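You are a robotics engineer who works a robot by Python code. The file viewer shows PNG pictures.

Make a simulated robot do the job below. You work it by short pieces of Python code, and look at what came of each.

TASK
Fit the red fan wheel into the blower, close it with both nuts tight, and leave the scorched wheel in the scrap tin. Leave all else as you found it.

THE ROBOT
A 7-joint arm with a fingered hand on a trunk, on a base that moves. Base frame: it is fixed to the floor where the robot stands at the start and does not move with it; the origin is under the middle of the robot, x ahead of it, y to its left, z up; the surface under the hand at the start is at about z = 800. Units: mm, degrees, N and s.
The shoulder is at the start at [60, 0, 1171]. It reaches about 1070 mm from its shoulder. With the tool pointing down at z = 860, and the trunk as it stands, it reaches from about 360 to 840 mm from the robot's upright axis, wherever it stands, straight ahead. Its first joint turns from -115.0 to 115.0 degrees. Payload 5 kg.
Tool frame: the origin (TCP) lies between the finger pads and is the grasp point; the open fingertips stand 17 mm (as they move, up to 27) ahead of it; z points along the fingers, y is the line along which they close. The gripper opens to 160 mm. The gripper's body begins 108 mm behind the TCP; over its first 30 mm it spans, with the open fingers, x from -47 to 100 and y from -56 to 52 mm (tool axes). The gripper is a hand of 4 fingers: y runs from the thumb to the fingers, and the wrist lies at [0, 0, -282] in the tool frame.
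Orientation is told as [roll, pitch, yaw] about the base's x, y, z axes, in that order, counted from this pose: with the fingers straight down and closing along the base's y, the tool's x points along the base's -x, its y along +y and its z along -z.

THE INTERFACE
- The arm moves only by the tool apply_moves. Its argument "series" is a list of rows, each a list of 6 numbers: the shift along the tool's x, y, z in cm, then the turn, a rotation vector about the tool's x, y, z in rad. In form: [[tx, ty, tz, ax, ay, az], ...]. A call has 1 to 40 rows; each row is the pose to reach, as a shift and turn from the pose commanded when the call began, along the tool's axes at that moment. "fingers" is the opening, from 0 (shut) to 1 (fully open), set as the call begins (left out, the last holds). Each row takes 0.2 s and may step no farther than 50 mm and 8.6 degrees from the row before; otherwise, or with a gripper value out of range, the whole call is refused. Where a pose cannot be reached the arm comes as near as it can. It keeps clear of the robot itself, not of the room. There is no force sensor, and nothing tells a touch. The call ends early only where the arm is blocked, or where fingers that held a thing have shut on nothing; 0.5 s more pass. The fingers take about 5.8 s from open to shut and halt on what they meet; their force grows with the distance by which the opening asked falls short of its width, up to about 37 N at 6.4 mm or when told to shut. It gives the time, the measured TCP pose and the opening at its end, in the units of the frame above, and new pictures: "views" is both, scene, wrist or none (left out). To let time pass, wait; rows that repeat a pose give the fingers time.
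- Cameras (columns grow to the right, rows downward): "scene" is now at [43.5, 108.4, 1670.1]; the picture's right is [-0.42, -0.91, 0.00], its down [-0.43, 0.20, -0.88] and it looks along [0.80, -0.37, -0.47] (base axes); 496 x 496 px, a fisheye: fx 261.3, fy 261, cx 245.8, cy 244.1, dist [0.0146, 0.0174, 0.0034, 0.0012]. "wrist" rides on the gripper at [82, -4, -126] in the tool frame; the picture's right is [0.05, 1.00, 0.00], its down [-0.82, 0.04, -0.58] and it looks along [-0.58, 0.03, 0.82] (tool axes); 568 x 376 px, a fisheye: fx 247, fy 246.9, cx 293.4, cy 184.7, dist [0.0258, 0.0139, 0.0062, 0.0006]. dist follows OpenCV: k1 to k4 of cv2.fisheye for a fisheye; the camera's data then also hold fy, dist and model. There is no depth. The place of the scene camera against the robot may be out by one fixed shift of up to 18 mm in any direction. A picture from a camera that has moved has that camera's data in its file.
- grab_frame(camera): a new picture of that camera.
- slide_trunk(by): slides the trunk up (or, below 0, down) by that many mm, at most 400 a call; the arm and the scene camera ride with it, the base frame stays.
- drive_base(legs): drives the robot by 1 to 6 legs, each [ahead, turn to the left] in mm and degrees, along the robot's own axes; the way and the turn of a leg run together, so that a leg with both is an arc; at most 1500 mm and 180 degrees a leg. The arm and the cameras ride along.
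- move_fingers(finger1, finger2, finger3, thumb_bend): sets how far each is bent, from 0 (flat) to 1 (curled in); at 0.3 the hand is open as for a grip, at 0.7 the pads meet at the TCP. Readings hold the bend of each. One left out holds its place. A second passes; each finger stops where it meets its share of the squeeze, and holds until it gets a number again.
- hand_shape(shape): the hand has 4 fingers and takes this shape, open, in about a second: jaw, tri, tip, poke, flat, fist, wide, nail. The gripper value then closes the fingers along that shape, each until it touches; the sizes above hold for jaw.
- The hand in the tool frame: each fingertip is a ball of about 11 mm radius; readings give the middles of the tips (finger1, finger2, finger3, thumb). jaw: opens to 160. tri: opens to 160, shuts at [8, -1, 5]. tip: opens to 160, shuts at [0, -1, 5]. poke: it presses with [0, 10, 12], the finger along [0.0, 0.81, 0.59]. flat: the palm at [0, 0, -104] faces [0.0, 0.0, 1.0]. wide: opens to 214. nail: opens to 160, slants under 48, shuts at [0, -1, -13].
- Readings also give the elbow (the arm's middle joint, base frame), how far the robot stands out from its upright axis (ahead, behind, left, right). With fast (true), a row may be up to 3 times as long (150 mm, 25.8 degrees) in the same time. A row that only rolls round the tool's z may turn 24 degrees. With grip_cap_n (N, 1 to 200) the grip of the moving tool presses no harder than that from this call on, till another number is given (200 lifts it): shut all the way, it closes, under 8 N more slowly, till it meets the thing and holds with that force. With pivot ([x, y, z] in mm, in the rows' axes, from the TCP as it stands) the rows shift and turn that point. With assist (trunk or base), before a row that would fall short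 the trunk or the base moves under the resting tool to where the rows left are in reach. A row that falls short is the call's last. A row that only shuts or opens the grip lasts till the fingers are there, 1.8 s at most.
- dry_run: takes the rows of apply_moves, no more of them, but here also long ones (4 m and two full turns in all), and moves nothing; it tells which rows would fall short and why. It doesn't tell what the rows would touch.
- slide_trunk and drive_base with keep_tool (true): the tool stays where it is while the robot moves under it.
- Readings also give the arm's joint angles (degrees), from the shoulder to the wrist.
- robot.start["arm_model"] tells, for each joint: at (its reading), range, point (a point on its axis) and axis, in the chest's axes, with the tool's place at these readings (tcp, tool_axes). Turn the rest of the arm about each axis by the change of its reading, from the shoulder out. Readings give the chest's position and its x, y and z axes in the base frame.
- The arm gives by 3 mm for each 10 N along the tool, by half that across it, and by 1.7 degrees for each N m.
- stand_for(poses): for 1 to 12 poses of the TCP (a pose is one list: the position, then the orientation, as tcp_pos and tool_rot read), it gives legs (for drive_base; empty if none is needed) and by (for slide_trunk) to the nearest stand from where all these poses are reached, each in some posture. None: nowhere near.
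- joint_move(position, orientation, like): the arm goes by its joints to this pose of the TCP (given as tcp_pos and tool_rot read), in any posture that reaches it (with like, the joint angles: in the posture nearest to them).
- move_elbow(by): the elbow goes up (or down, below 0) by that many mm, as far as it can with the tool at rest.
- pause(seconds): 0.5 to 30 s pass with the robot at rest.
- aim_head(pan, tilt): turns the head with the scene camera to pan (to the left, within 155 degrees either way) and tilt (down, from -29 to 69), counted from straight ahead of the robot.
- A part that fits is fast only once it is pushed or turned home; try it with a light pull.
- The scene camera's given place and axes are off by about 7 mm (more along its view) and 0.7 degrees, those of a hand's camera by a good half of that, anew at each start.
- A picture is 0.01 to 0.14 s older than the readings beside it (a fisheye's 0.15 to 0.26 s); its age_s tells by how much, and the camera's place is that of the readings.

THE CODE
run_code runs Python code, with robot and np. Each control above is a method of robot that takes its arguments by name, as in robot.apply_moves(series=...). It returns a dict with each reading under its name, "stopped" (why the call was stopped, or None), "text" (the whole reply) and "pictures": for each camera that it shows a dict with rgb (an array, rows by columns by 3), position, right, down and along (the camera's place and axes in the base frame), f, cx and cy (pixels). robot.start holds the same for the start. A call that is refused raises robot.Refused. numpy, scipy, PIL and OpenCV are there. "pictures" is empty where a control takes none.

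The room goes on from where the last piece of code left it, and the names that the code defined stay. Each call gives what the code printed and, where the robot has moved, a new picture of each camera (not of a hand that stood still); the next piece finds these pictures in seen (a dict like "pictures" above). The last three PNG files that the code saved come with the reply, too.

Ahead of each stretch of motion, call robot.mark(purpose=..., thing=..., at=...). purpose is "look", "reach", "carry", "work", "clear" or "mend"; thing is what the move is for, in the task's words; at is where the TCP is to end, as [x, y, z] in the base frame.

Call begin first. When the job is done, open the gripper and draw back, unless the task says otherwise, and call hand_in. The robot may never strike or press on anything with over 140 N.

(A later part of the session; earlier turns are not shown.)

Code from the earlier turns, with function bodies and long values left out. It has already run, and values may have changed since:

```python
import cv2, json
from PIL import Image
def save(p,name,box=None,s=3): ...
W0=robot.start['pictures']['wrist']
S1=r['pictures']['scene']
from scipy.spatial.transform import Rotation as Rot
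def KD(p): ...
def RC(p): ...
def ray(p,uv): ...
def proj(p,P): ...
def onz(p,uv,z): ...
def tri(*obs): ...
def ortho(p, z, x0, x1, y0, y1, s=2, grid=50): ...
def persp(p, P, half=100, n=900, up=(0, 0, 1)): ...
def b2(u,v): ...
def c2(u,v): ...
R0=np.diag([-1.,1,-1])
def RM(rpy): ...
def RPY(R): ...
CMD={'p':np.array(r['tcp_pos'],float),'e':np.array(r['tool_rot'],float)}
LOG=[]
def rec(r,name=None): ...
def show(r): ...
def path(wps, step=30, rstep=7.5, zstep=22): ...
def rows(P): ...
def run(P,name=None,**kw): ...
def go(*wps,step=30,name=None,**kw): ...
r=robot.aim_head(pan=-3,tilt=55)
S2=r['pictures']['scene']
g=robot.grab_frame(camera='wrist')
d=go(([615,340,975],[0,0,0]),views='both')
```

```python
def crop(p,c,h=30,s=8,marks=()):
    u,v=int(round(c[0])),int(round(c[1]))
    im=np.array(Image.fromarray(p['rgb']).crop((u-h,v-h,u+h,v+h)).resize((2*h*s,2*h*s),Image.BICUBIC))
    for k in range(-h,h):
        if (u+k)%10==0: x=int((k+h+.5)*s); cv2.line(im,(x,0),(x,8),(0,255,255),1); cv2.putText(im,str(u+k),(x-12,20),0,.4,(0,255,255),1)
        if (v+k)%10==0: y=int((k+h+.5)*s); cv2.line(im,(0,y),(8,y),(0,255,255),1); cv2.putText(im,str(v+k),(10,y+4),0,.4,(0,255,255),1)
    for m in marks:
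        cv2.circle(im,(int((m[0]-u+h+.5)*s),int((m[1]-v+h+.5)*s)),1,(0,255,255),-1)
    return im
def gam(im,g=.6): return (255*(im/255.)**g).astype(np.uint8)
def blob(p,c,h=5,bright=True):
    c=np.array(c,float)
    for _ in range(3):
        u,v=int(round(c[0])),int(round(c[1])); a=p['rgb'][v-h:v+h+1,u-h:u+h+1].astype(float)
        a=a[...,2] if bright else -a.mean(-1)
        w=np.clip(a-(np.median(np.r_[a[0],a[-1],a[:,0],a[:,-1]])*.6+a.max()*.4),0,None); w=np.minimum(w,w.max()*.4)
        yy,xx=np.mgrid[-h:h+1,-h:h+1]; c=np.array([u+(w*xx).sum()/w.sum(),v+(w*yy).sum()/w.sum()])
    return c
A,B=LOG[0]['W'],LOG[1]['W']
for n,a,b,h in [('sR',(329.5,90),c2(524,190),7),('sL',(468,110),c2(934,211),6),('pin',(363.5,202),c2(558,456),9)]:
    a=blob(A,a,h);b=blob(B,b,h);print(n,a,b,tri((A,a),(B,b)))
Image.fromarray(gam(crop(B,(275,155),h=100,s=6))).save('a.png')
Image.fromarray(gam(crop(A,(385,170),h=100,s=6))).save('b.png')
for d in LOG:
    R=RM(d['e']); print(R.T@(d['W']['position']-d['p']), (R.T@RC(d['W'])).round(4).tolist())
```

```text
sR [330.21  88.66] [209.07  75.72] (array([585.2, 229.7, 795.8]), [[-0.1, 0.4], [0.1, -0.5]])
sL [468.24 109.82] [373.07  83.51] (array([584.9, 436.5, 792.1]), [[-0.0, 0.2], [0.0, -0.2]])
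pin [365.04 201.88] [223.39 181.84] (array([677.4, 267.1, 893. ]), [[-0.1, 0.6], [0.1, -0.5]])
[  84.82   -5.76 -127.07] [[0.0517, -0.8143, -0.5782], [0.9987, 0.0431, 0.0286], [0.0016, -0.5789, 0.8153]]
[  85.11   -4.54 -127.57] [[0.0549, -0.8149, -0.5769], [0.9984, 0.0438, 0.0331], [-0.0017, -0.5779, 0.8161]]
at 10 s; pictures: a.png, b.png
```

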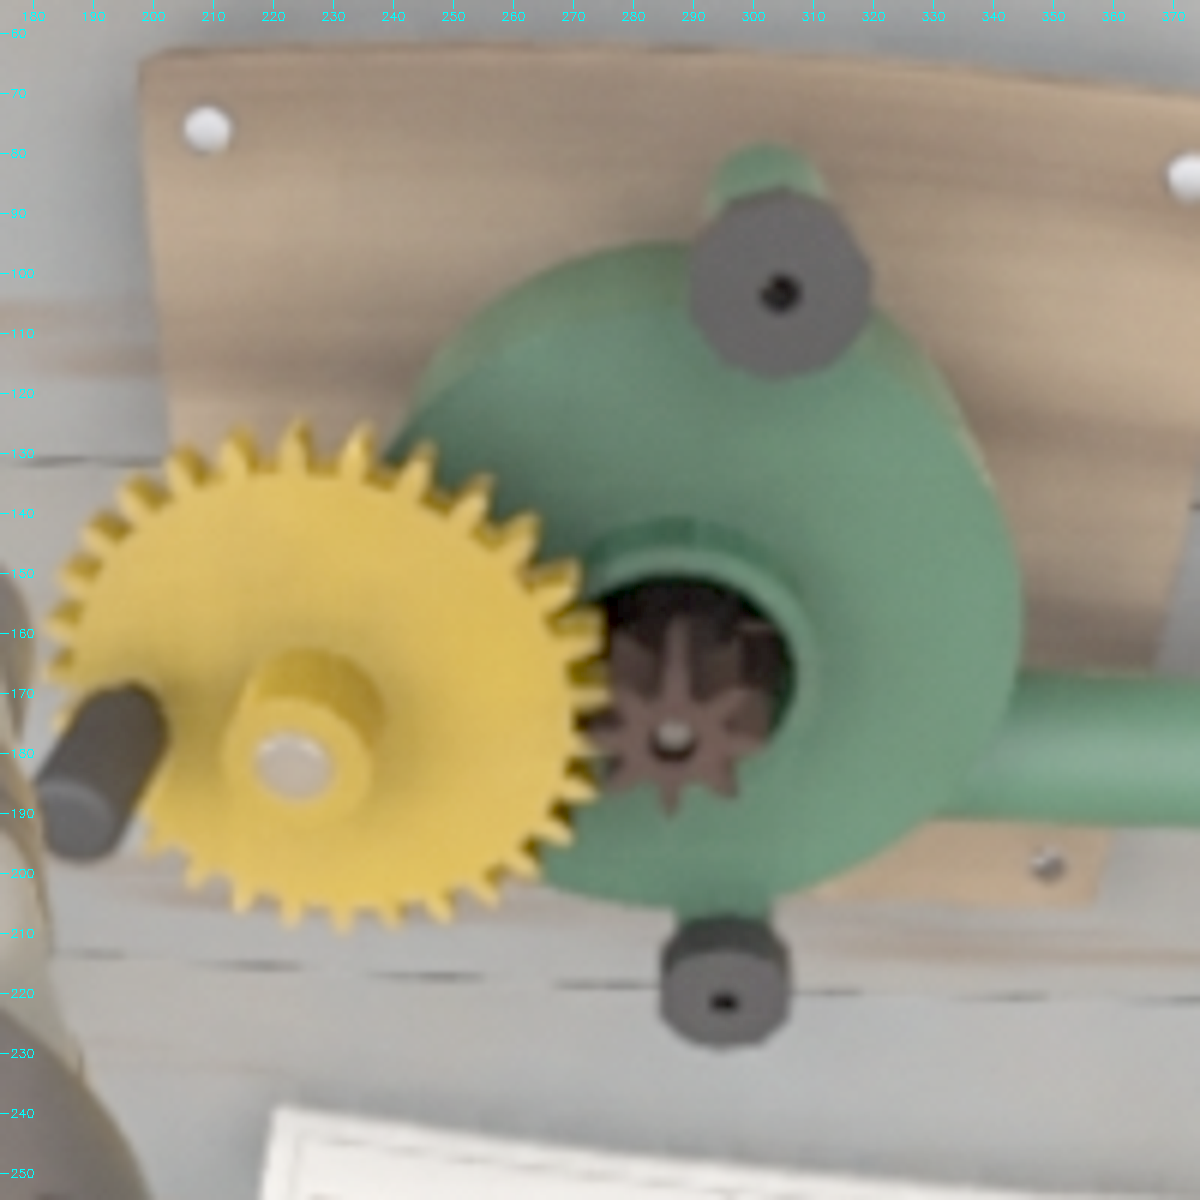

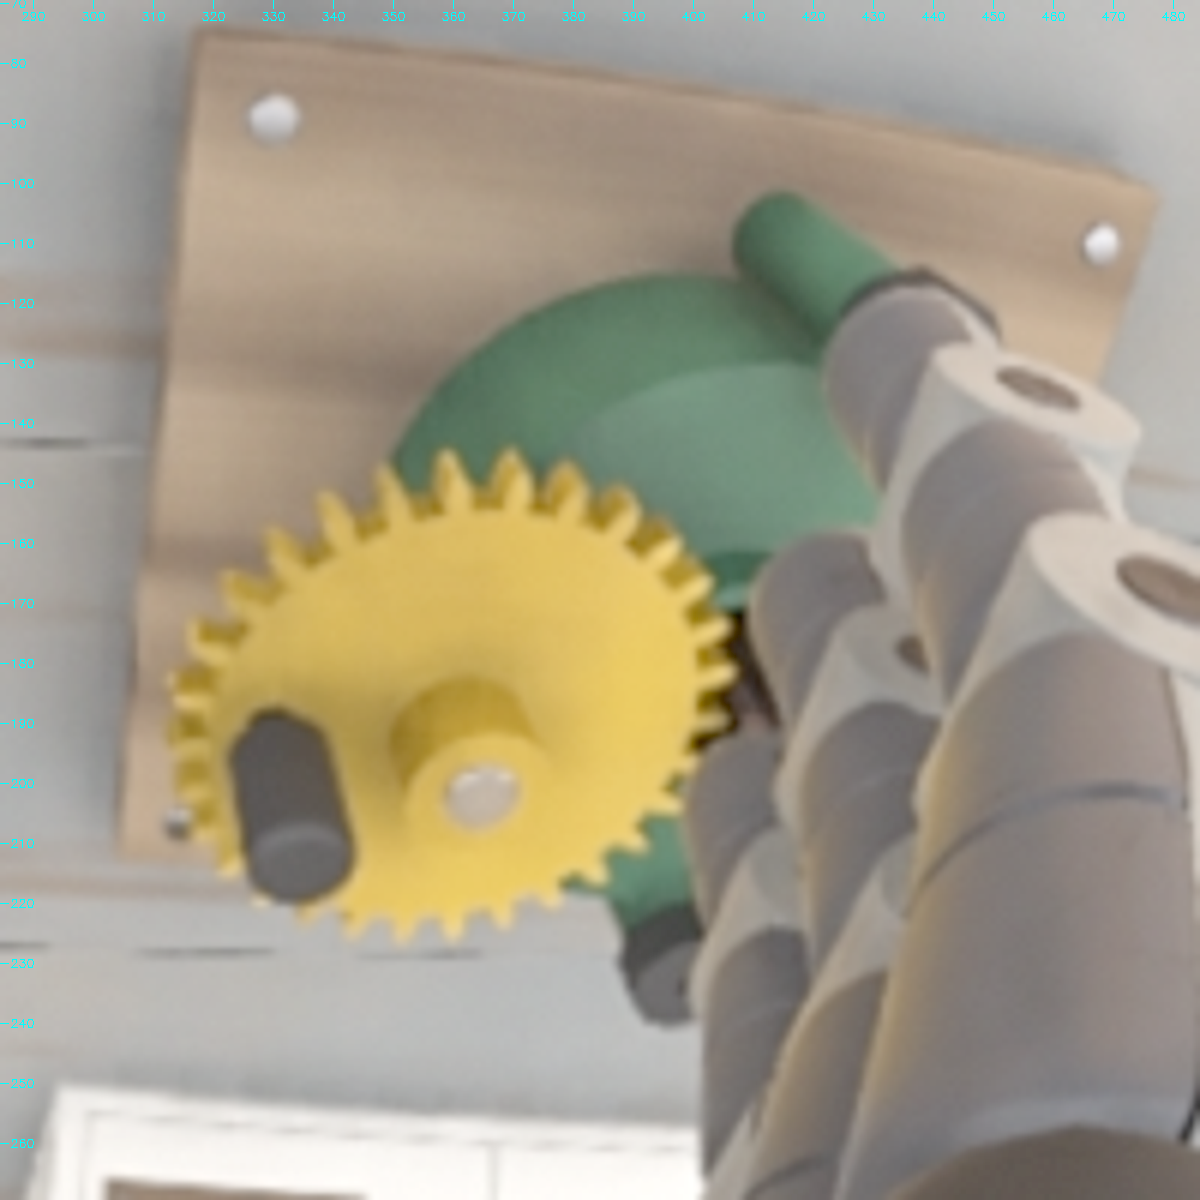

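```python
print('crank',tri((A,(334,213)),(B,(187.5,191.5))))
print('far nut',tri((A,(398.5,233.5)),(B,(295,221))))
print('near nut',onz(B,(304.5,103),870),'far',onz(B,(295,221),870),'pinion',onz(B,(286.7,178.5),880))
robot.mark(purpose="reach",thing="near nut",at=[612,342,940])
d=go(([625,345,955],[0,0,-90]),fingers=55/160,views='wrist'); print(d['tips'])
save(d['W'],'a.png',s=2.5)
d=go(([612,343,945],[0,0,-180]),views='both'); print(d['tips'])
save(d['W'],'b.png',s=2.5)
save(d['S'],'c.png',(160,170,290,300),s=7)
```

```text
crank (array([680.3, 231.5, 909.1]), [[-0.1, 0.7], [0.1, -0.7]])
far nut (array([759.4, 347.5, 860.8]), [[-0.0, 0.2], [0.0, -0.1]])
near nut [597.19 346.84 870.  ] far [750.81 346.98 870.  ] pinion [678.72 333.62 880.  ]
#2 t 12.3 stop None p [625.2, 344.1, 954.2] e [0.0, -0.2, -90.2] cmd [625. 345. 955.] [  0.   0. -90.] w 54.9 j [-38.4, 22.8, -10.6, 117.7, -6.1, 46.7, 24.3]
[[ 29.9  36.7   5.5]
 [ -0.6  36.7   6.1]
 [-30.2  37.2   5.7]
 [  0.3 -40.    3.3]]
#3 t 15.2 stop None p [611.1, 342.4, 945.5] e [0.0, -0.1, 179.8] cmd [612. 343. 945.] [   0.    0. -180.] w 54.9 j [-58.3, 25.7, -32.7, 120.0, 9.3, 46.6, 101.9]
[[ 29.9  36.7   5.5]
 [ -0.6  36.7   6.1]
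 [-30.2  37.2   5.7]
 [  0.3 -40.    3.3]]
at 15 s; pictures: scene, wrist, a.png, b.png, c.png
```

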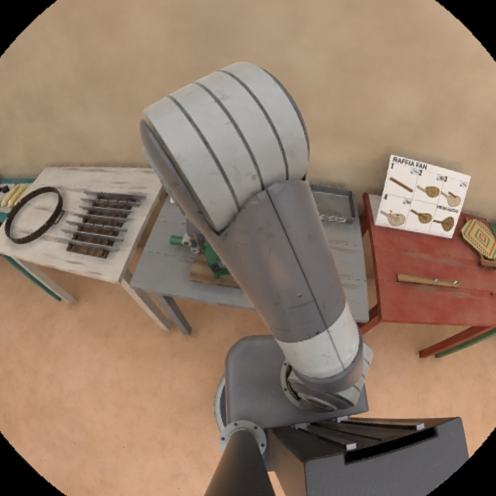

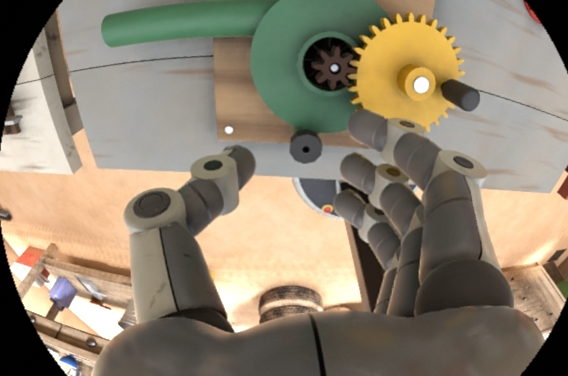

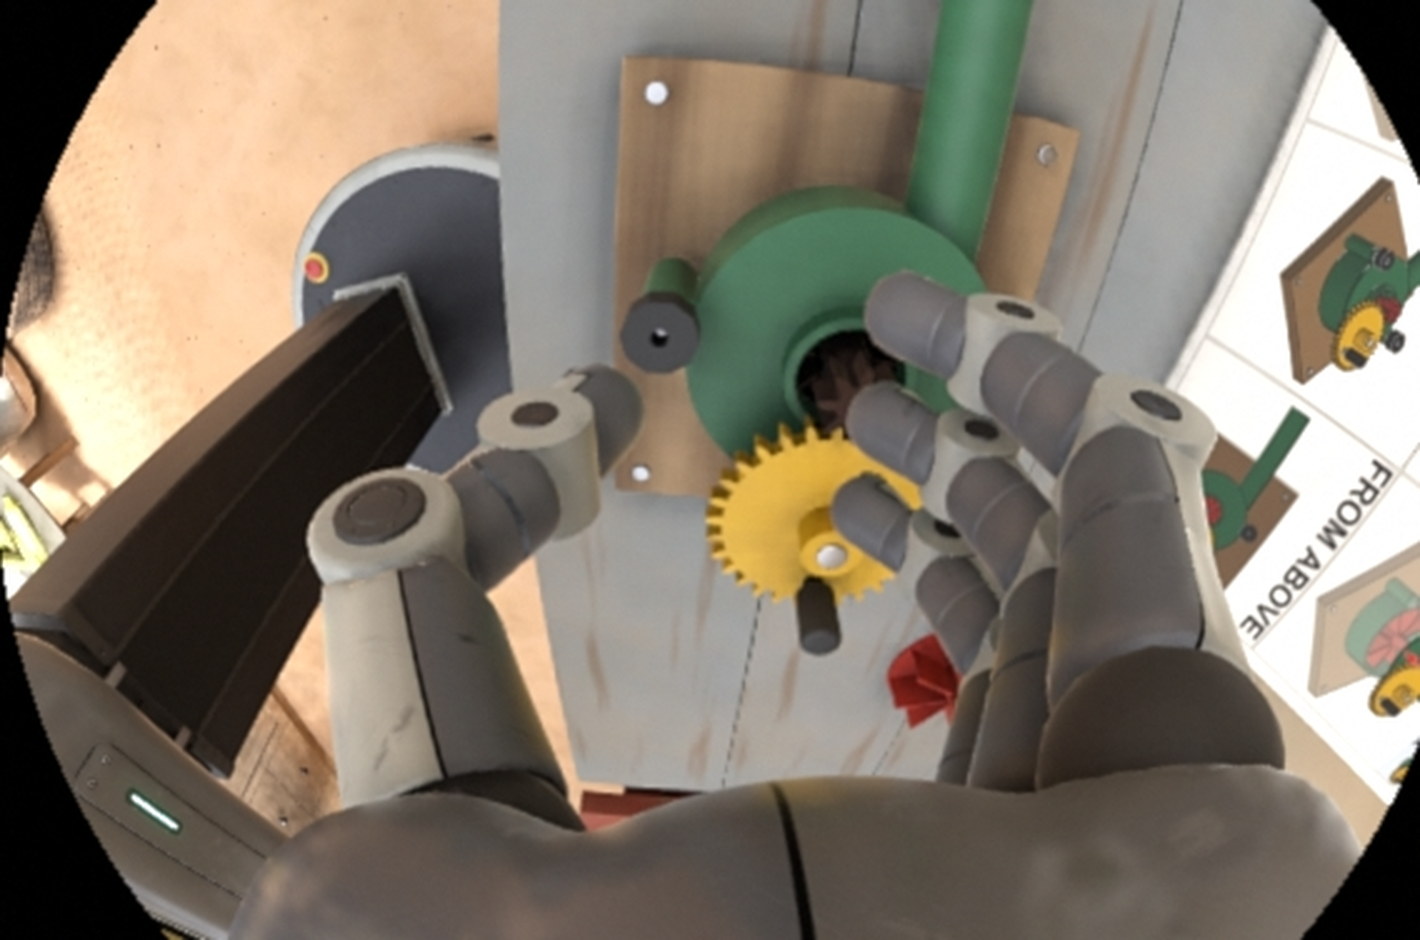

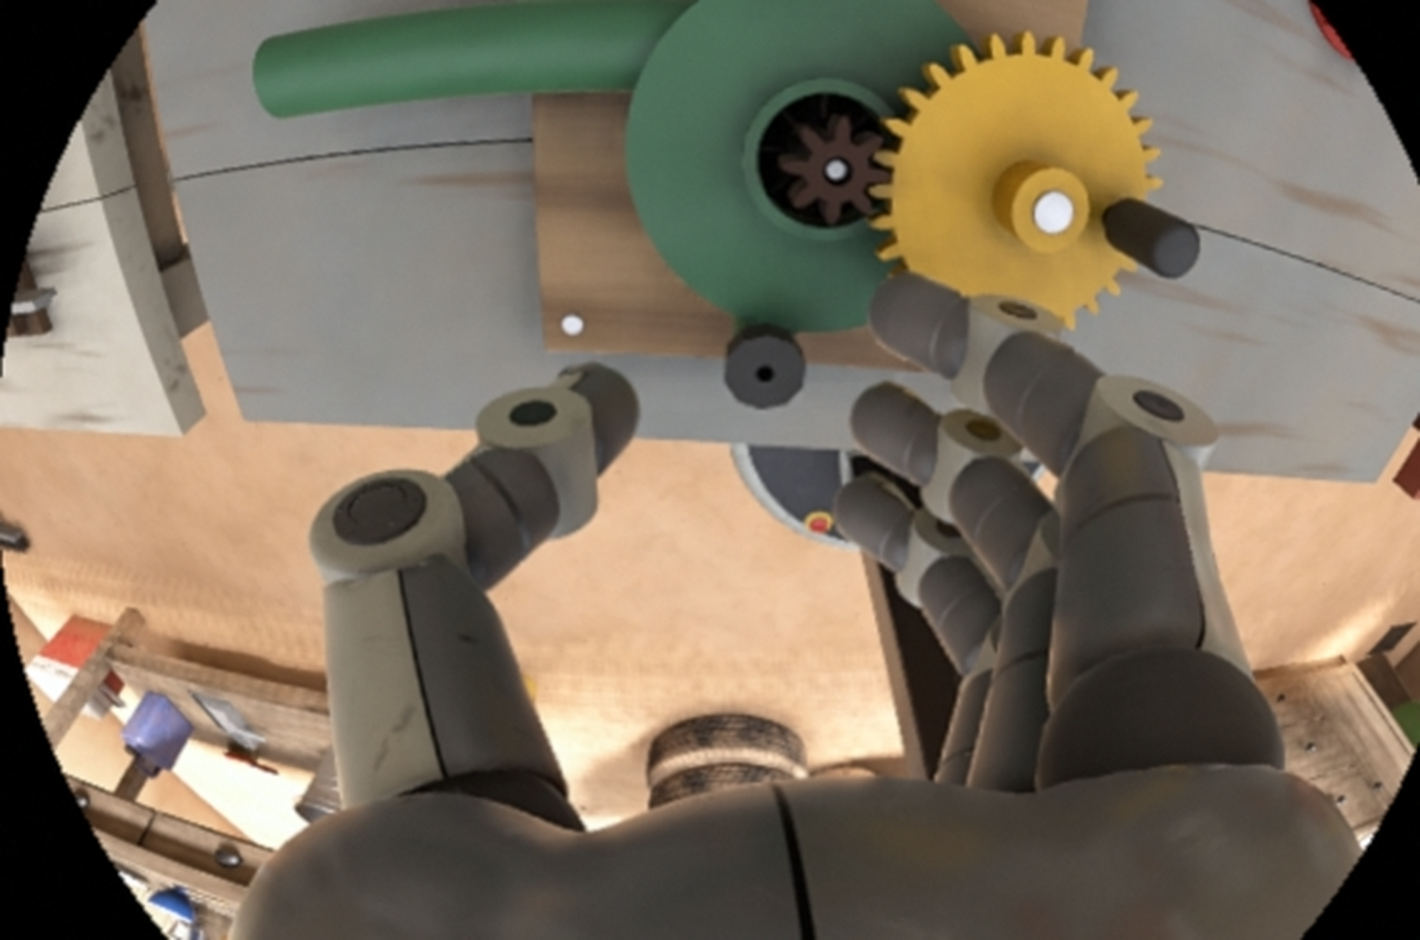

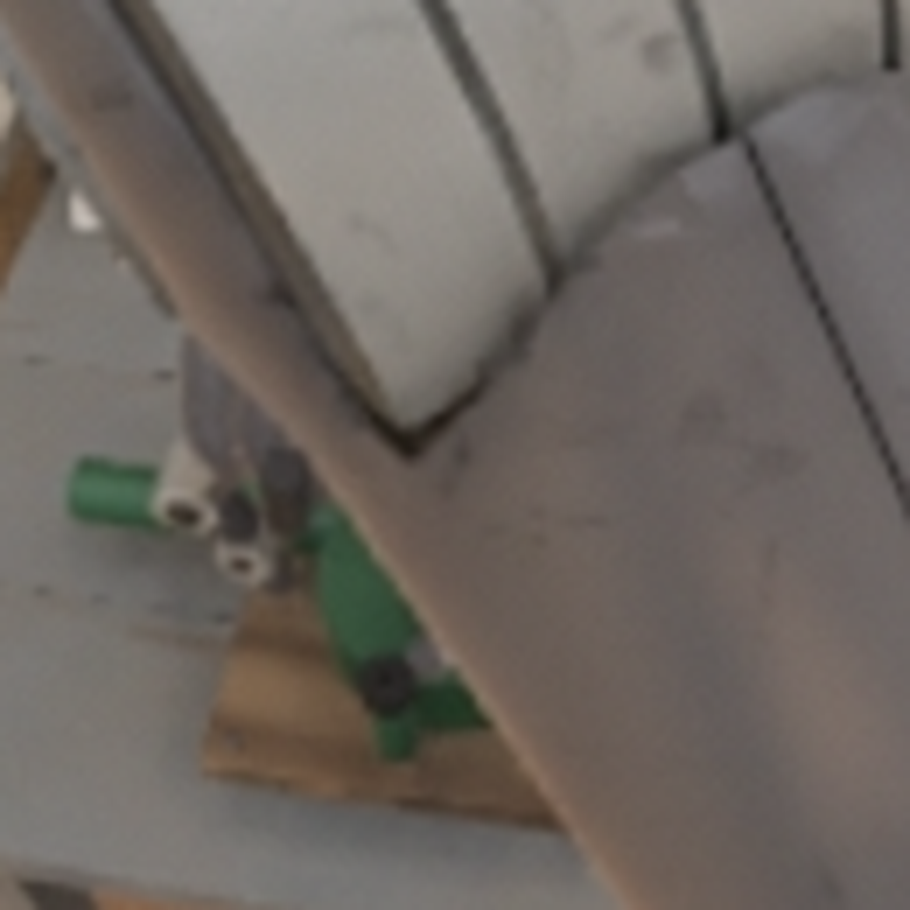

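```python
for d in LOG:
    R=RM(d['e']); print(R.T@(d['W']['position']-d['p']), Rot.from_matrix(R.T@RC(d['W'])).as_euler('xyz',degrees=True))
    R=RM(d['cmd'][1]); print('   vs cmd',R.T@(d['W']['position']-d['cmd'][0]), Rot.from_matrix(R.T@RC(d['W'])).as_euler('xyz',degrees=True))
for i in range(3):
    g=robot.grab_frame(camera='wrist')['pictures']['wrist']; print(g['position'],g['along']*100)
C,D=LOG[2]['W'],LOG[3]['W']
def tile(ims,n=3):
    ims=list(ims)
    while len(ims)%n: ims.append(np.zeros_like(ims[0]))
    return np.vstack([np.hstack(ims[i:i+n]) for i in range(0,len(ims),n)])
Image.fromarray(gam(tile([crop(B,(304,102),22,10),crop(C,c2(660,332),22,10),crop(D,c2(765,368),22,10),crop(B,(295,220),22,10),crop(D,c2(836,170),22,10),crop(B,(287,177),22,10)]))).save('a.png')
Image.fromarray(gam(crop(D,(390,170),100,6))).save('b.png')
Image.fromarray(gam(crop(D,(200,190),100,6))).save('c.png')
```

```text
[  84.82   -5.76 -127.07] [-35.37  -0.09  87.03]
   vs cmd [  84.42   -5.54 -126.88] [-35.37  -0.19  87.03]
[  85.11   -4.54 -127.57] [-35.3    0.1   86.85]
   vs cmd [  85.2   -6.4 -126.7] [-35.28  -0.3   86.75]
[  81.93   -7.69 -126.89] [-35.32  -0.04  87.11]
   vs cmd [  81.5   -7.2 -125.8] [-35.52  -0.05  87.31]
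[  80.37   -4.28 -125.94] [-35.24   0.06  87.09]
   vs cmd [  79.7   -3.4 -126.3] [-35.34   0.06  87.29]
[ 691.7  346.4 1071.3] [-57.77  -2.82 -81.57]
[ 691.7  346.4 1071.3] [-57.77  -2.82 -81.57]
[ 691.7  346.4 1071.3] [-57.77  -2.82 -81.57]
at 15 s; pictures: a.png, b.png, c.png
```

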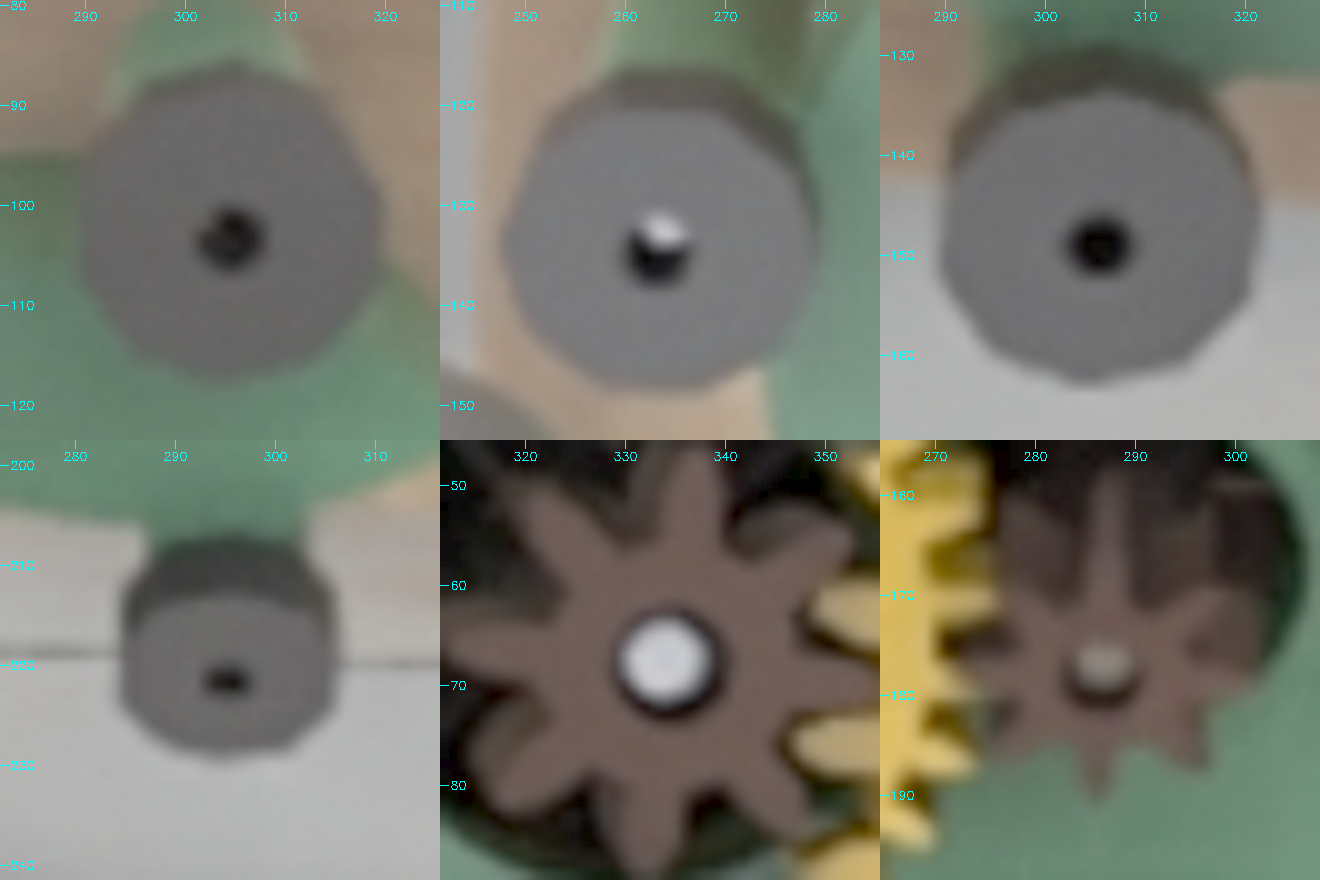

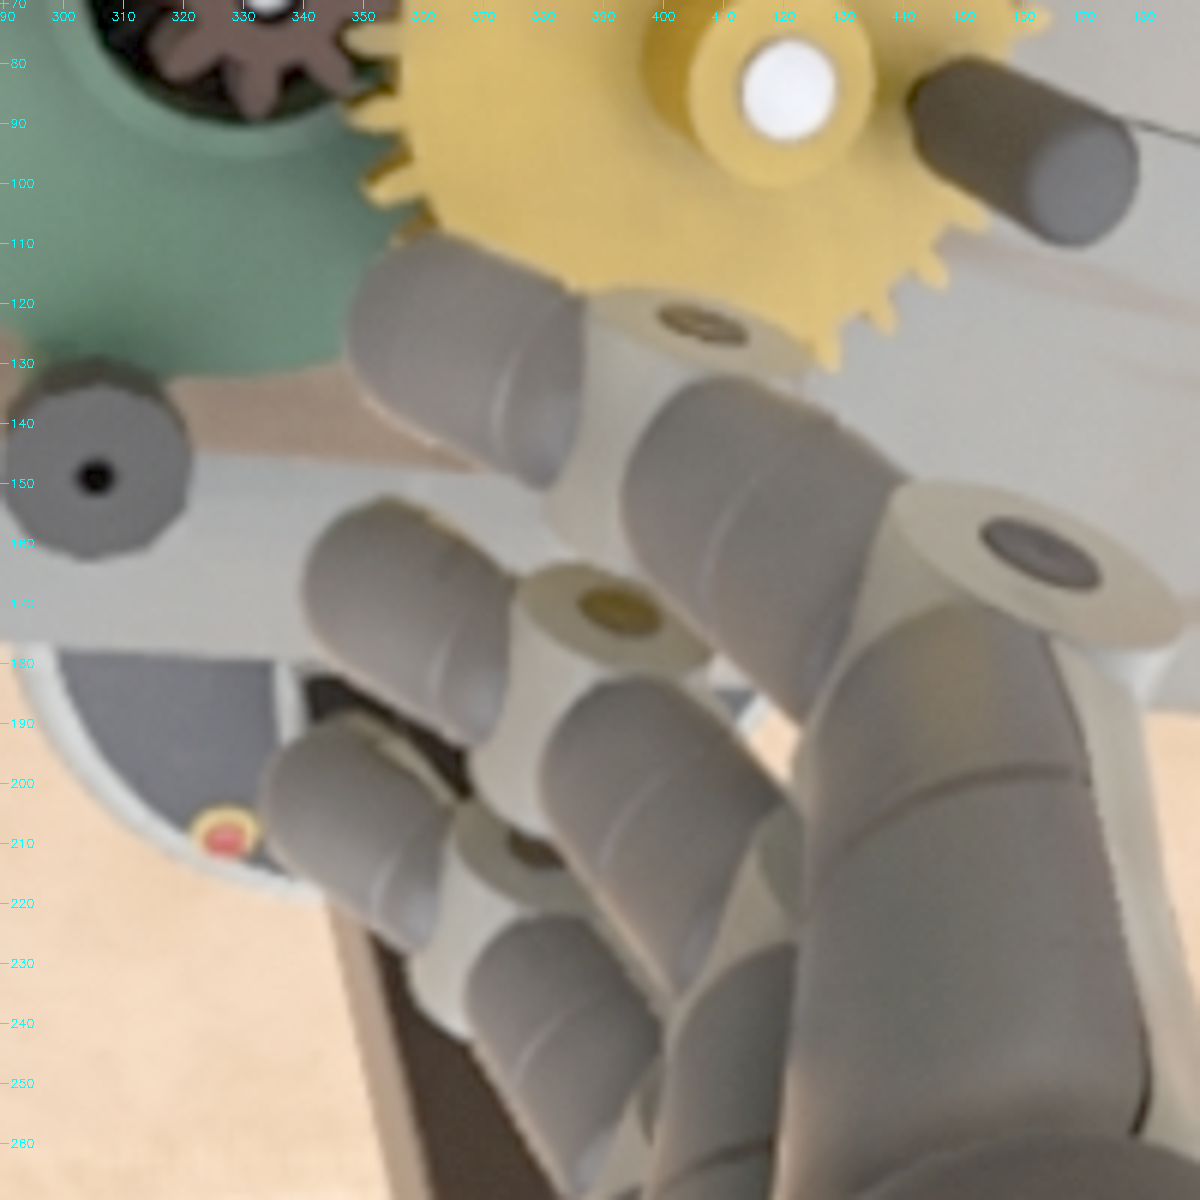

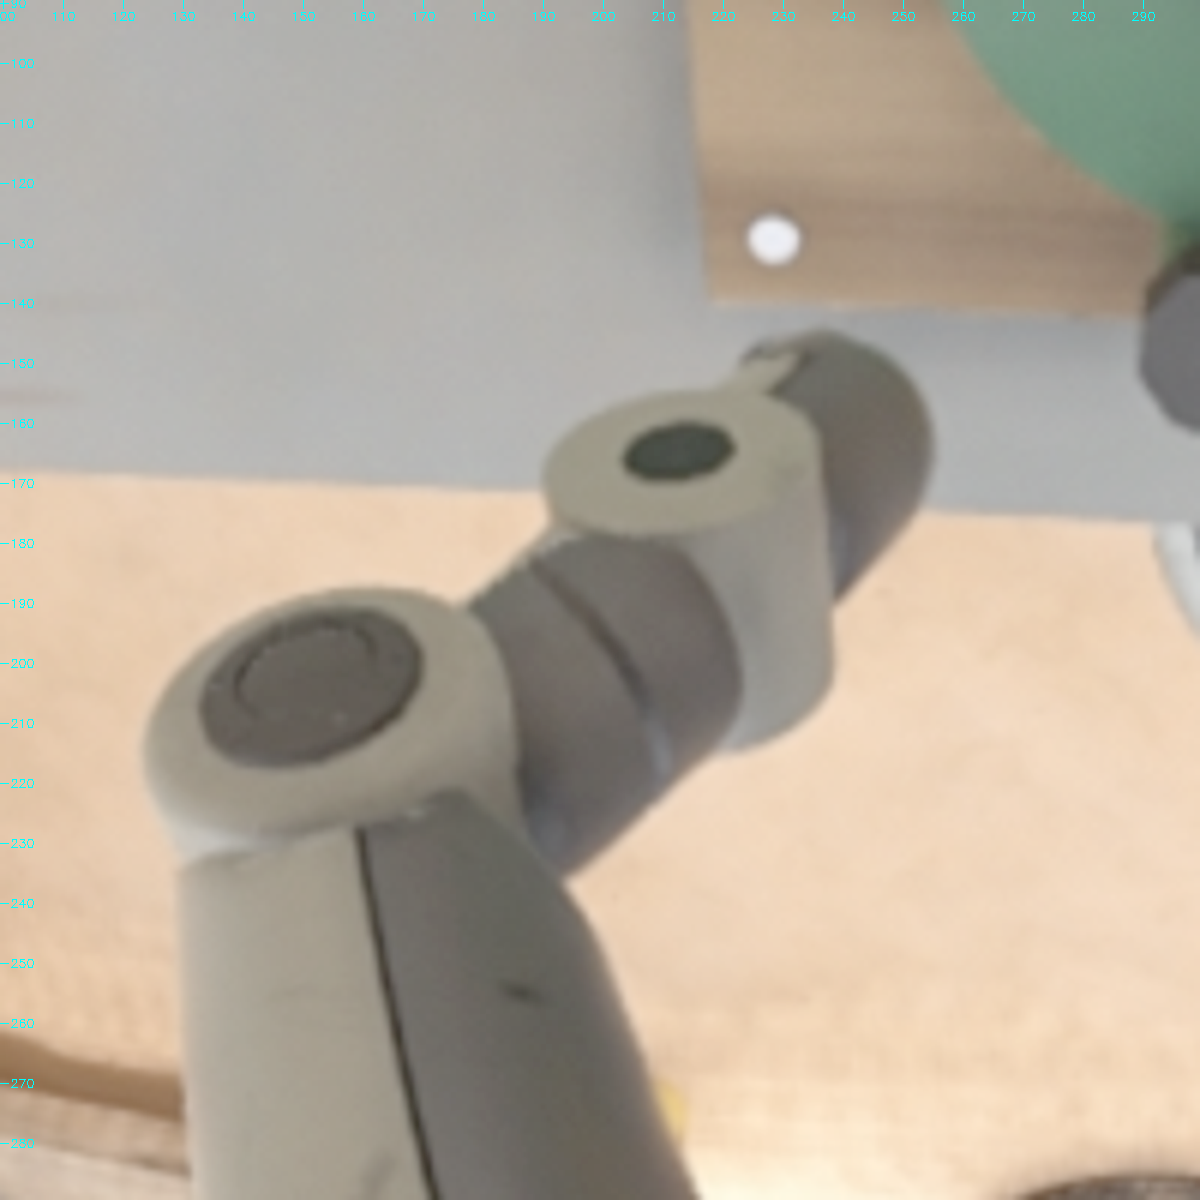

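```python
from scipy.optimize import least_squares
OBS={}
OBS['sR']={0:blob(A,(330,89),7),1:blob(B,(209,76),7),2:blob(C,c2(640,473),5)}
OBS['sL']={0:blob(A,(468,110),6),1:blob(B,(373,84),6),2:blob(C,c2(656,92),7),3:blob(D,(228,129),7)}
OBS['sLF']={1:(349.2,198.5),2:c2(1046,154)}
OBS['pin']={0:(364.8,202),1:(223.3,182),2:blob(C,c2(830,556),8),3:blob(D,(421,84.5),12)}
OBS['crank']={0:(334,213),1:(187.5,191.5),3:(470,99.7)}
OBS['n1']={1:(304.6,103.3),2:(263.3,134.5),3:(305.3,149)}
OBS['sp']={1:(286.6,178.3),3:(334.3,67.9)}
print(OBS)
def cor(p,m):
    q=dict(p); R=RC(p); U,_,Vt=np.linalg.svd(R); R=U@Vt
    q['position']=p['position']+R@m[:3]; R=R@Rot.from_rotvec(np.radians(m[3:6])).as_matrix()
    q['right'],q['down'],q['along']=R.T; return q
def BA(OBS,sp=.4,sr=.1):
    names=list(OBS); fr=sorted({f for n in names for f in OBS[n]})
    X0=np.concatenate([tri(*[(LOG[f]['W'],np.array(uv)) for f,uv in OBS[n].items()])[0] for n in names])
    def un(x): return x[:6],dict(zip(fr,x[6:6+6*len(fr)].reshape(-1,6))),dict(zip(names,x[6+6*len(fr):].reshape(-1,3)))
    def res(x):
        m,F,X=un(x); cams={f:cor(cor(LOG[f]['W'],m),F[f]) for f in fr}
        o=[(proj(cams[f],X[n])-uv)/.3 for n in names for f,uv in OBS[n].items()]
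        return np.concatenate(o+[m/np.array([4,4,4,.5,.5,.5])]+[F[f]/np.array([sp]*3+[sr]*3) for f in fr])
    s=least_squares(res,np.r_[np.zeros(6+6*len(fr)),X0]); m,F,X=un(s.x)
    sd=np.sqrt(np.diag(np.linalg.inv(s.jac.T@s.jac))); ms,_,Xs=un(sd)
    print('cost',s.cost,'m',m,ms)
    for f in fr: print(f,F[f])
    for n in names: print(n,X[n],Xs[n],[(f,(proj(cor(cor(LOG[f]['W'],m),F[f]),X[n])-uv).round(1).tolist()) for f,uv in OBS[n].items()])
    return m,F,X
M,F,X=BA(OBS)
TC=dict(D); Rt=Rot.from_euler('xyz',[-35.3,0,87.05],degrees=True).as_matrix(); TC['right'],TC['down'],TC['along']=Rt.T; TC['position']=np.array([82.3,-4.4,-126.3])
print(proj(TC,LOG[3]['tips'])); print(proj(cor(TC,M),LOG[3]['tips']))
```

```text
{'sR': {0: array([330.21,  88.66]), 1: array([209.07,  75.72]), 2: array([255.86, 188.99])}, 'sL': {0: array([468.24, 109.82]), 1: array([373.07,  83.51]), 2: array([262.03,  36.58]), 3: array([228.49, 129.56])}, 'sLF': {1: (349.2, 198.5), 2: (418.1, 61.3)}, 'pin': {0: (364.8, 202), 1: (223.3, 182), 2: array([330.97, 221.95]), 3: array([421.05,  84.66])}, 'crank': {0: (334, 213), 1: (187.5, 191.5), 3: (470, 99.7)}, 'n1': {1: (304.6, 103.3), 2: (263.3, 134.5), 3: (305.3, 149)}, 'sp': {1: (286.6, 178.3), 3: (334.3, 67.9)}}
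cost 230.48434108780464 m [-6.1  -6.53 -3.9  -0.66  0.09  0.18] [0.75 2.4  3.31 0.17 0.19 0.24]
0 [ 0.39 -0.08  0.15  0.01 -0.04  0.21]
1 [-1.89 -0.5  -0.44  0.01 -0.67  0.41]
2 [ 2.08 -0.23 -1.17  0.08  0.82 -0.77]
3 [-0.64  0.75  1.43 -0.13 -0.1   0.16]
sR [577.58 223.47 806.4 ] [0.66 0.63 4.33] [(0, [0.4, -0.7]), (1, [0.0, -0.4]), (2, [1.2, 0.6])]
sL [581.06 423.78 802.04] [0.71 0.79 4.36] [(0, [-0.4, 0.8]), (1, [0.2, 0.5]), (2, [-1.4, -0.6]), (3, [0.7, -0.5])]
sLF [755.59 418.12 810.99] [1.58 0.98 4.79] [(1, [-0.4, 0.6]), (2, [-0.4, -0.4])]
pin [667.2  257.81 900.09] [0.49 0.54 4.11] [(0, [-0.5, -0.2]), (1, [-0.1, -0.4]), (2, [2.2, 0.0]), (3, [-0.4, 1.2])]
crank [667.8  223.77 917.77] [0.61 0.64 4.09] [(0, [0.4, 0.2]), (1, [-0.5, -0.4]), (3, [0.0, -0.3])]
n1 [592.6  337.27 869.94] [0.41 0.4  4.17] [(1, [0.1, -0.0]), (2, [-0.1, 0.2]), (3, [-0.1, -0.2])]
sp [669.74 322.02 886.5 ] [0.45 0.46 4.17] [(1, [-0.6, 0.1]), (3, [-0.4, 0.0])]
[[359.04 130.42]
 [350.24 173.56]
 [343.4  208.69]
 [230.16 169.52]]
[[366.94 139.77]
 [357.4  180.69]
 [349.96 213.92]
 [240.39 177.35]]
at 15 s; pictures: none, as the robot has not moved
```

```python
M,F,X=BA(OBS,sp=5,sr=2)
for f in range(4):
    c=cor(cor(LOG[f]['W'],M),F[f]); d=LOG[f]; R=RM(d['e'])
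    print(f,c['position']-d['W']['position'],np.degrees(Rot.from_matrix(RC(c)@RC(d['W']).T).as_rotvec()), R.T@(c['position']-d['p']),Rot.from_matrix(R.T@RC(c)).as_euler('xyz',degrees=True))
Image.fromarray(gam(tile([crop(C,OBS[n][2],22,10,[OBS[n][2]]) for n in ('sR','sL','sLF','pin')]+[crop(A,OBS['sL'][0],22,10,[OBS['sL'][0]]),crop(B,OBS['sLF'][1],22,10,[OBS['sLF'][1]])]))).save('a.png')
```

```text
cost 6.548921348222198 m [-2.96 -1.65 -1.14  0.06 -0.07  0.11] [2.66 3.49 3.75 0.46 0.46 0.48]
0 [ 2.26  2.33  1.22  1.15 -1.1   1.06]
1 [-6.81 -3.55 -0.63 -0.44 -0.88  1.34]
2 [ 1.31 -1.2  -3.77 -0.3   0.83 -1.02]
3 [-1.39 -0.14  1.4   0.49  0.04  0.42]
sR [577.54 223.31 808.58] [ 5.51  5.69 10.52] [(0, [-0.0, -0.0]), (1, [0.1, 0.1]), (2, [-0.0, 0.0])]
sL [583.39 421.42 802.38] [ 5.56  6.22 10.82] [(0, [0.0, 0.0]), (1, [-0.0, -0.1]), (2, [0.0, -0.0]), (3, [0.0, 0.0])]
sLF [761.82 416.   803.68] [ 7.85  6.6  11.33] [(1, [0.0, -0.1]), (2, [0.0, 0.0])]
pin [667.1  255.7  900.74] [4.53 4.43 7.89] [(0, [-0.3, 0.1]), (1, [0.2, 0.1]), (2, [0.1, -0.1]), (3, [-0.0, 0.3])]
crank [666.45 222.26 918.68] [4.54 4.81 7.52] [(0, [0.3, -0.0]), (1, [-0.3, -0.2]), (3, [0.1, -0.2])]
n1 [594.16 335.08 871.03] [4.37 4.24 8.56] [(1, [-0.0, 0.1]), (2, [-0.1, 0.0]), (3, [-0.0, -0.1])]
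sp [669.53 319.41 887.84] [4.57 4.13 8.11] [(1, [-0.0, 0.0]), (3, [-0.0, 0.0])]
0 [ 0.65 -0.68  0.32] [-0.34  1.19 -1.63] [  84.18   -6.44 -127.39] [-34.18  -0.39  88.66]
1 [ -4.72 -10.05  -1.51] [ 0.09 -0.39 -1.73] [  89.84  -14.58 -126.  ] [-35.68   0.17  88.59]
2 [-1.89  5.08  2.35] [-0.24 -0.11  1.18] [  87.     -9.59 -129.25] [-35.57   0.05  85.93]
3 [ 1.1   4.41 -1.25] [-0.26 -0.56 -0.46] [  81.46   -8.7  -124.69] [-34.69   0.35  87.55]
at 15 s; pictures: a.png
```

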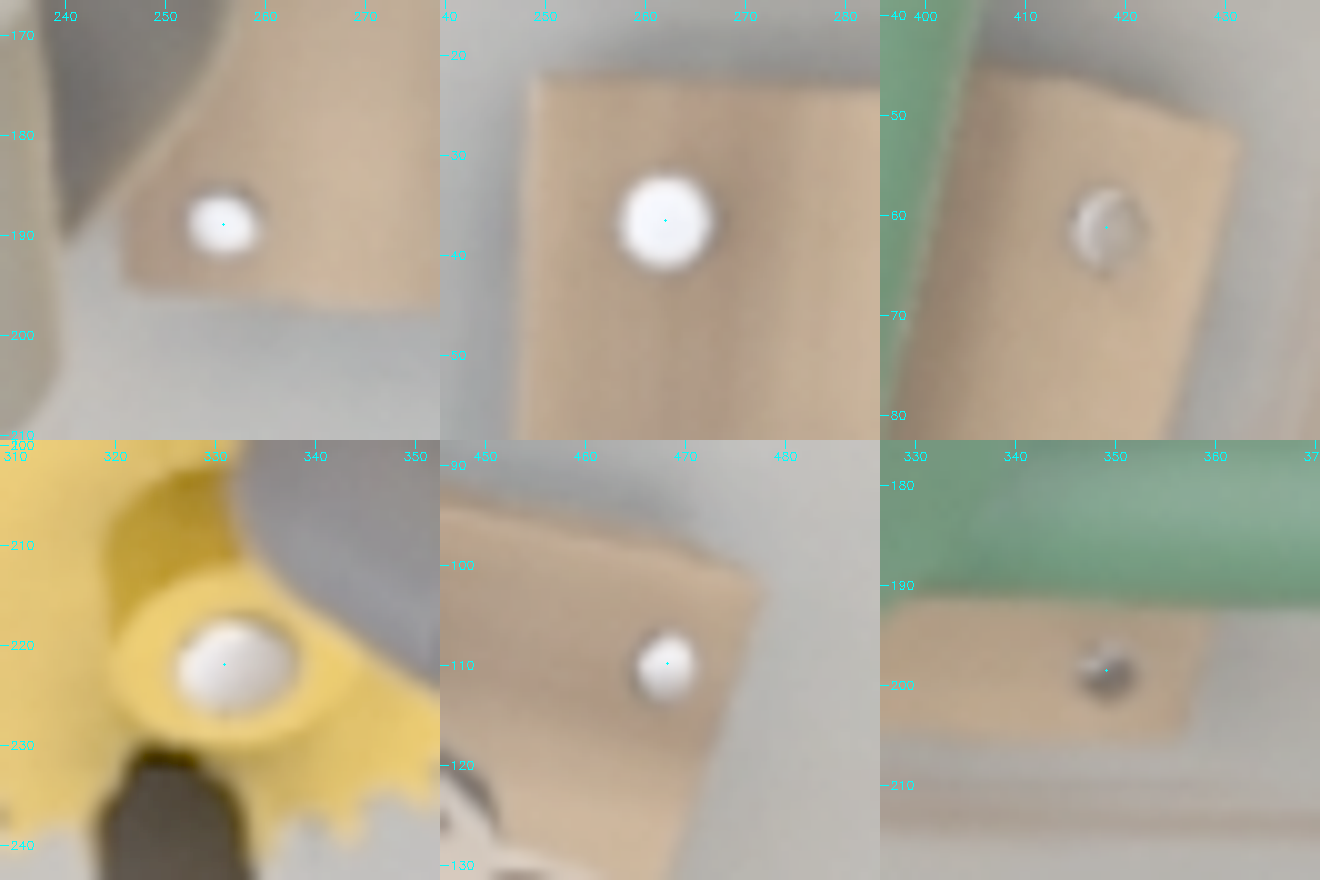

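```python
g=robot.grab_frame(camera='wrist'); print(g['text']); g=g['pictures']['wrist']
print(g['age_s'],D['age_s'],blob(g,(228,129),7),blob(D,(228,129),7),blob(g,(421,84.5),12),blob(D,(421,84.5),12),np.abs(g['rgb'].astype(int)-D['rgb']).mean())
AM=robot.start['arm_model']
def fk(j):
    T=np.eye(4)
    for q,q0,p,a in zip(j,AM['at'],AM['point'],AM['axis']):
        a=np.array(a)/np.linalg.norm(a);R=Rot.from_rotvec(a*np.radians(q-q0)).as_matrix();Ti=np.eye(4);Ti[:3,:3]=R;Ti[:3,3]=p-R@np.array(p);T=T@Ti
    return T[:3,:3]@AM['tcp']+T[:3,3],T[:3,:3]@np.array(AM['tool_axes']).T
for d in LOG[1:]:
    r=d['r'];p,R=fk(d['j']);Rc=np.array(r['chest axes']).T
    print(Rc@p+r['chest position'],RPY(Rc@R),d['p'],d['e'],r['chest position'],r['chest axes'][0],r['robot x, y, heading'])
```

```text
taken
0.252 0.252 [228.49 129.56] [228.49 129.56] [421.06  84.66] [421.05  84.66] 1.9159768005194286
[615.64 338.56 975.35] [-0.26 -0.05  0.2 ] [614.9 337.4 974.1] [-0.4  0.   0.1] [218.2, 23.3, 1171.5] [0.9769, 0.2136, -0.0001] [220.6, 29.2, 12.3]
[626.12 344.   955.5 ] [ -0.    -0.23 -90.22] [625.2 344.1 954.2] [  0.   -0.2 -90.2] [218.3, 23.2, 1171.5] [0.9769, 0.2136, -0.0002] [220.6, 29.2, 12.3]
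[612.66 341.94 945.82] [  0.02  -0.12 179.76] [611.1 342.4 945.5] [  0.   -0.1 179.8] [218.2, 23.1, 1171.1] [0.9769, 0.2136, -0.0001] [220.6, 29.2, 12.3]
at 15 s; pictures: none, as the robot has not moved
```

```python
def snap(name=None,wait=True,scene=False):
    r=robot.pause(seconds=0.5)
    r['pictures']['wrist']=robot.grab_frame(camera='wrist')['pictures']['wrist']
    ims=[r['pictures']['wrist']['rgb'].astype(float)]+[robot.grab_frame(camera='wrist')['pictures']['wrist']['rgb'].astype(float) for _ in range(2)]
    r['pictures']['wrist']['rgb']=np.round(np.mean(ims,0)).astype(np.uint8)
    if scene: r['pictures']['scene']=robot.grab_frame(camera='scene')['pictures']['scene']
    d=rec(r,name); d['r']=r; show(r); return d
d=snap(); g=d['W']
print(g['position'],D['position'],blob(g,(228,129),7),blob(D,(228,129),7),blob(g,(421,84.5),12),blob(D,(421,84.5),12))
```

```text
#4 t 15.7 stop None p [611.1, 343.3, 944.3] e [0.0, -0.1, 179.9] cmd [612. 343. 945.] [   0.    0. -180.] w 54.9 j [-58.3, 25.8, -32.7, 119.9, 9.2, 46.6, 101.9]
[ 691.8  347.8 1069.1] [ 691.7  346.4 1071.3] [229.79 130.74] [228.49 129.56] [421.16  81.62] [421.05  84.66]
at 16 s; pictures: scene, wrist
```

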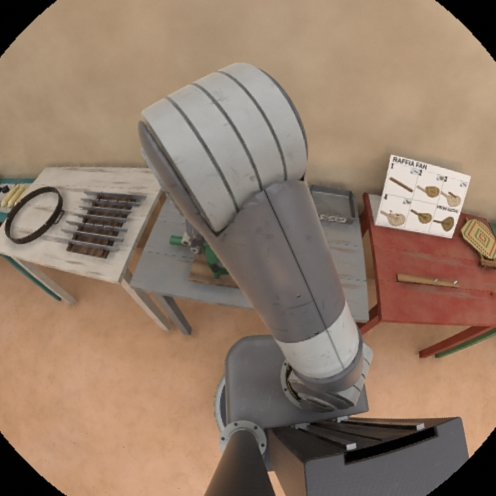

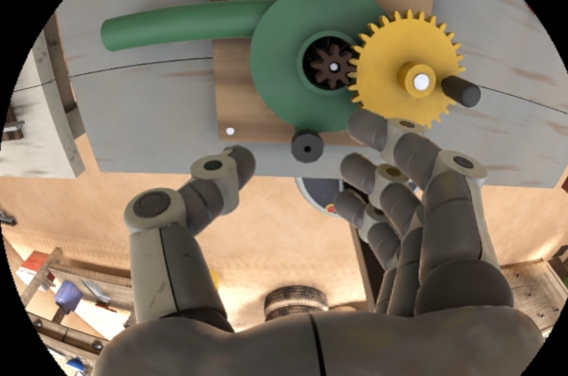

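```python
INTR={k:D[k] for k in ('f','fy','cx','cy','dist')}
MP0=np.array([82.3,-4.4,-126.3]); MR0=Rot.from_euler('xyz',[-35.3,0,87.05],degrees=True).as_matrix()
def rv(v): return Rot.from_rotvec(np.radians(v)).as_matrix()
def mkcam(p,R,m,rgb=None):
    q=dict(INTR); q['rgb']=rgb; q['position']=p+R@(MP0+m[:3]); q['right'],q['down'],q['along']=(R@rv(m[3:6])@MR0).T; q['tp']=p; q['tR']=R; return q
def toolcam(m,rgb=None): return mkcam(np.zeros(3),np.eye(3),m,rgb)
def cam(f,m=None,dl=None,lag=0):
    d=LOG[f]; p,e=d['cmd']
    if m is None: m=M
    if lag: p=p+lag*(LOG[f-1]['cmd'][0]-p); e=e+lag*(LOG[f-1]['cmd'][1]-e)
    R=RM(e)
    if dl is not None: p=p+dl[:3]; R=rv(dl[3:6])@R
    return mkcam(p,R,m,d['W']['rgb'])
E=LOG[4]['W']
OBS['sL'][4]=blob(E,(229,130),7); OBS['pin'][4]=blob(E,(421,82),12); OBS['n1'][4]=blob(E,(306,149),6,False); OBS['sp'][4]=blob(E,(333,67),6)+[.3,.4]
OBS['pin'][2]=(332.2,222.3)
OBS['n2']={0:(398.5,233.5),1:(295,221.3)}
OBS['sRF']={0:(314,206.8)}; del OBS['sRF']
LAGF=[1,2,3]
TIPOBS=[([30,37,5.8],(365,126)),([0,37,5.8],(356,168.5)),([-30,37,5.8],(348,203)),([0,-40,3.4],(236.5,163.5))]
def BA(OBS,sp=.6,sr=.15,wt=1.):
    names=list(OBS); fr=sorted({f for n in names for f in OBS[n]})
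    X0=np.concatenate([tri(*[(cam(f,np.zeros(6)),np.array(uv)) for f,uv in OBS[n].items()])[0] for n in names])
    def un(x): return x[:6],dict(zip(fr,x[6:6+7*len(fr)].reshape(-1,7))),dict(zip(names,x[6+7*len(fr):].reshape(-1,3)))
    def cams(m,F): return {f:cam(f,m,F[f][:6],F[f][6] if f in LAGF else 0) for f in fr}
    def res(x):
        m,F,X=un(x); cs=cams(m,F); tc=toolcam(m)
        o=[(proj(cs[f],X[n])-uv)/(.3 if n!='n2' else 1) for n in names for f,uv in OBS[n].items()]
        o+=[(proj(tc,P)-uv)*wt for P,uv in TIPOBS]
        o+=[np.array([X['sR'][2]-X['sL'][2],X['sLF'][2]-X['sL'][2],X['n1'][2]-X['n2'][2]])/.2]
        return np.concatenate(o+[m/np.array([3,3,4,.4,.4,.4])]+[F[f]/np.array([sp]*3+[sr]*3+[.05]) for f in fr])
    s=least_squares(res,np.r_[np.zeros(6+7*len(fr)),X0]); m,F,X=un(s.x)
    sd=np.sqrt(np.diag(np.linalg.inv(s.jac.T@s.jac))); ms,_,Xs=un(sd); cs=cams(m,F)
    print('cost',s.cost,'m',m,ms)
    for f in fr: print(f,F[f])
    for n in names: print(n,X[n],Xs[n],[(f,(proj(cs[f],X[n])-uv).round(1).tolist()) for f,uv in OBS[n].items()])
    print('tips',[(proj(toolcam(m),P)-uv).round(1).tolist() for P,uv in TIPOBS])
    return m,F,X,cs
M,F,X,CS=BA(OBS,wt=0)
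M,F,X,CS=BA(OBS,wt=1)
```

```text
cost 13.67842052165074 m [-1.48 -2.47  0.07 -0.13 -0.02  0.2 ] [0.93 0.8  4.   0.13 0.17 0.27]
0 [ 0.25  0.06  0.22  0.05 -0.02 -0.04 -0.  ]
1 [-0.75 -0.02  0.08  0.    0.03  0.08  0.08]
2 [ 0.44 -0.59  0.39  0.01 -0.04 -0.    0.03]
3 [ 0.07 -0.15 -0.41  0.02  0.01  0.    0.01]
4 [-0.01  0.7  -0.28  0.03 -0.   -0.05  0.  ]
sR [583.58 226.2  817.05] [0.65 0.64 4.47] [(0, [-0.1, -0.0]), (1, [0.1, 0.0]), (2, [0.0, -0.1])]
sL [584.1  416.42 817.  ] [0.68 1.01 4.47] [(0, [0.1, 0.1]), (1, [-0.1, 0.1]), (2, [-0.2, -0.1]), (3, [0.0, -0.0]), (4, [0.1, 0.0])]
sLF [753.76 415.67 816.99] [1.3  1.17 4.47] [(1, [0.3, -0.2]), (2, [0.1, 0.2])]
pin [669.42 259.43 907.15] [0.52 0.54 4.19] [(0, [-0.4, 0.0]), (1, [0.2, 0.2]), (2, [0.1, -0.1]), (3, [-0.0, 0.2]), (4, [-0.1, 0.1])]
crank [669.88 226.68 923.8 ] [0.65 0.67 4.16] [(0, [0.4, 0.0]), (1, [-0.5, -0.2]), (3, [-0.1, -0.2])]
n1 [596.73 334.12 880.54] [0.41 0.5  4.25] [(1, [-0.1, -0.1]), (2, [-0.0, 0.2]), (3, [-0.0, -0.0]), (4, [-0.3, -0.1])]
sp [669.74 321.14 895.54] [0.48 0.51 4.25] [(1, [0.3, -0.1]), (3, [0.1, 0.0]), (4, [0.1, -0.1])]
n2 [743.05 332.94 880.54] [1.65 1.26 4.26] [(0, [0.4, 0.0]), (1, [-0.3, 0.1])]
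tips [[-1.3, 1.8], [-1.0, 2.5], [-1.0, 3.7], [-2.7, 4.7]]
cost 19.394314018214157 m [-1.65 -3.74 -3.62 -0.17  0.02 -0.03] [0.69 0.59 0.93 0.12 0.17 0.24]
0 [ 0.25  0.45  0.19  0.05 -0.04 -0.03 -0.  ]
1 [-1.2   0.02  0.04 -0.    0.06  0.06  0.08]
2 [ 0.86 -0.15  0.32  0.04 -0.05  0.    0.03]
3 [ 0.09 -0.59 -0.35  0.    0.02  0.    0.01]
4 [-0.01  0.27 -0.2   0.    0.   -0.05 -0.  ]
sR [583.67 225.96 819.79] [0.59 0.59 1.37] [(0, [-0.1, -0.0]), (1, [0.0, 0.0]), (2, [-0.0, -0.1])]
sL [583.42 416.78 819.76] [0.61 0.77 1.37] [(0, [0.1, 0.1]), (1, [-0.2, 0.1]), (2, [-0.1, -0.2]), (3, [0.0, -0.0]), (4, [0.1, 0.0])]
sLF [753.68 416.68 819.74] [1.09 0.96 1.39] [(1, [0.2, -0.1]), (2, [0.1, 0.2])]
pin [669.62 259.58 910.21] [0.47 0.5  0.91] [(0, [-0.3, -0.0]), (1, [0.2, 0.2]), (2, [0.2, -0.1]), (3, [-0.0, 0.2]), (4, [-0.1, 0.1])]
crank [670.22 226.7  926.92] [0.6  0.59 0.88] [(0, [0.4, 0.0]), (1, [-0.6, -0.2]), (3, [-0.1, -0.3])]
n1 [596.44 334.3  883.7 ] [0.37 0.42 0.99] [(1, [-0.0, -0.1]), (2, [0.0, 0.2]), (3, [0.0, -0.0]), (4, [-0.2, -0.1])]
sp [669.71 321.58 898.61] [0.41 0.46 1.02] [(1, [0.4, -0.1]), (3, [0.2, 0.0]), (4, [0.1, -0.1])]
n2 [743.03 333.56 883.69] [1.53 1.21 1.01] [(0, [0.4, 0.0]), (1, [-0.3, 0.1])]
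tips [[-1.3, -0.3], [-0.9, -0.3], [-0.9, 0.5], [-0.3, 1.4]]
at 16 s; pictures: none, as the robot has not moved
```

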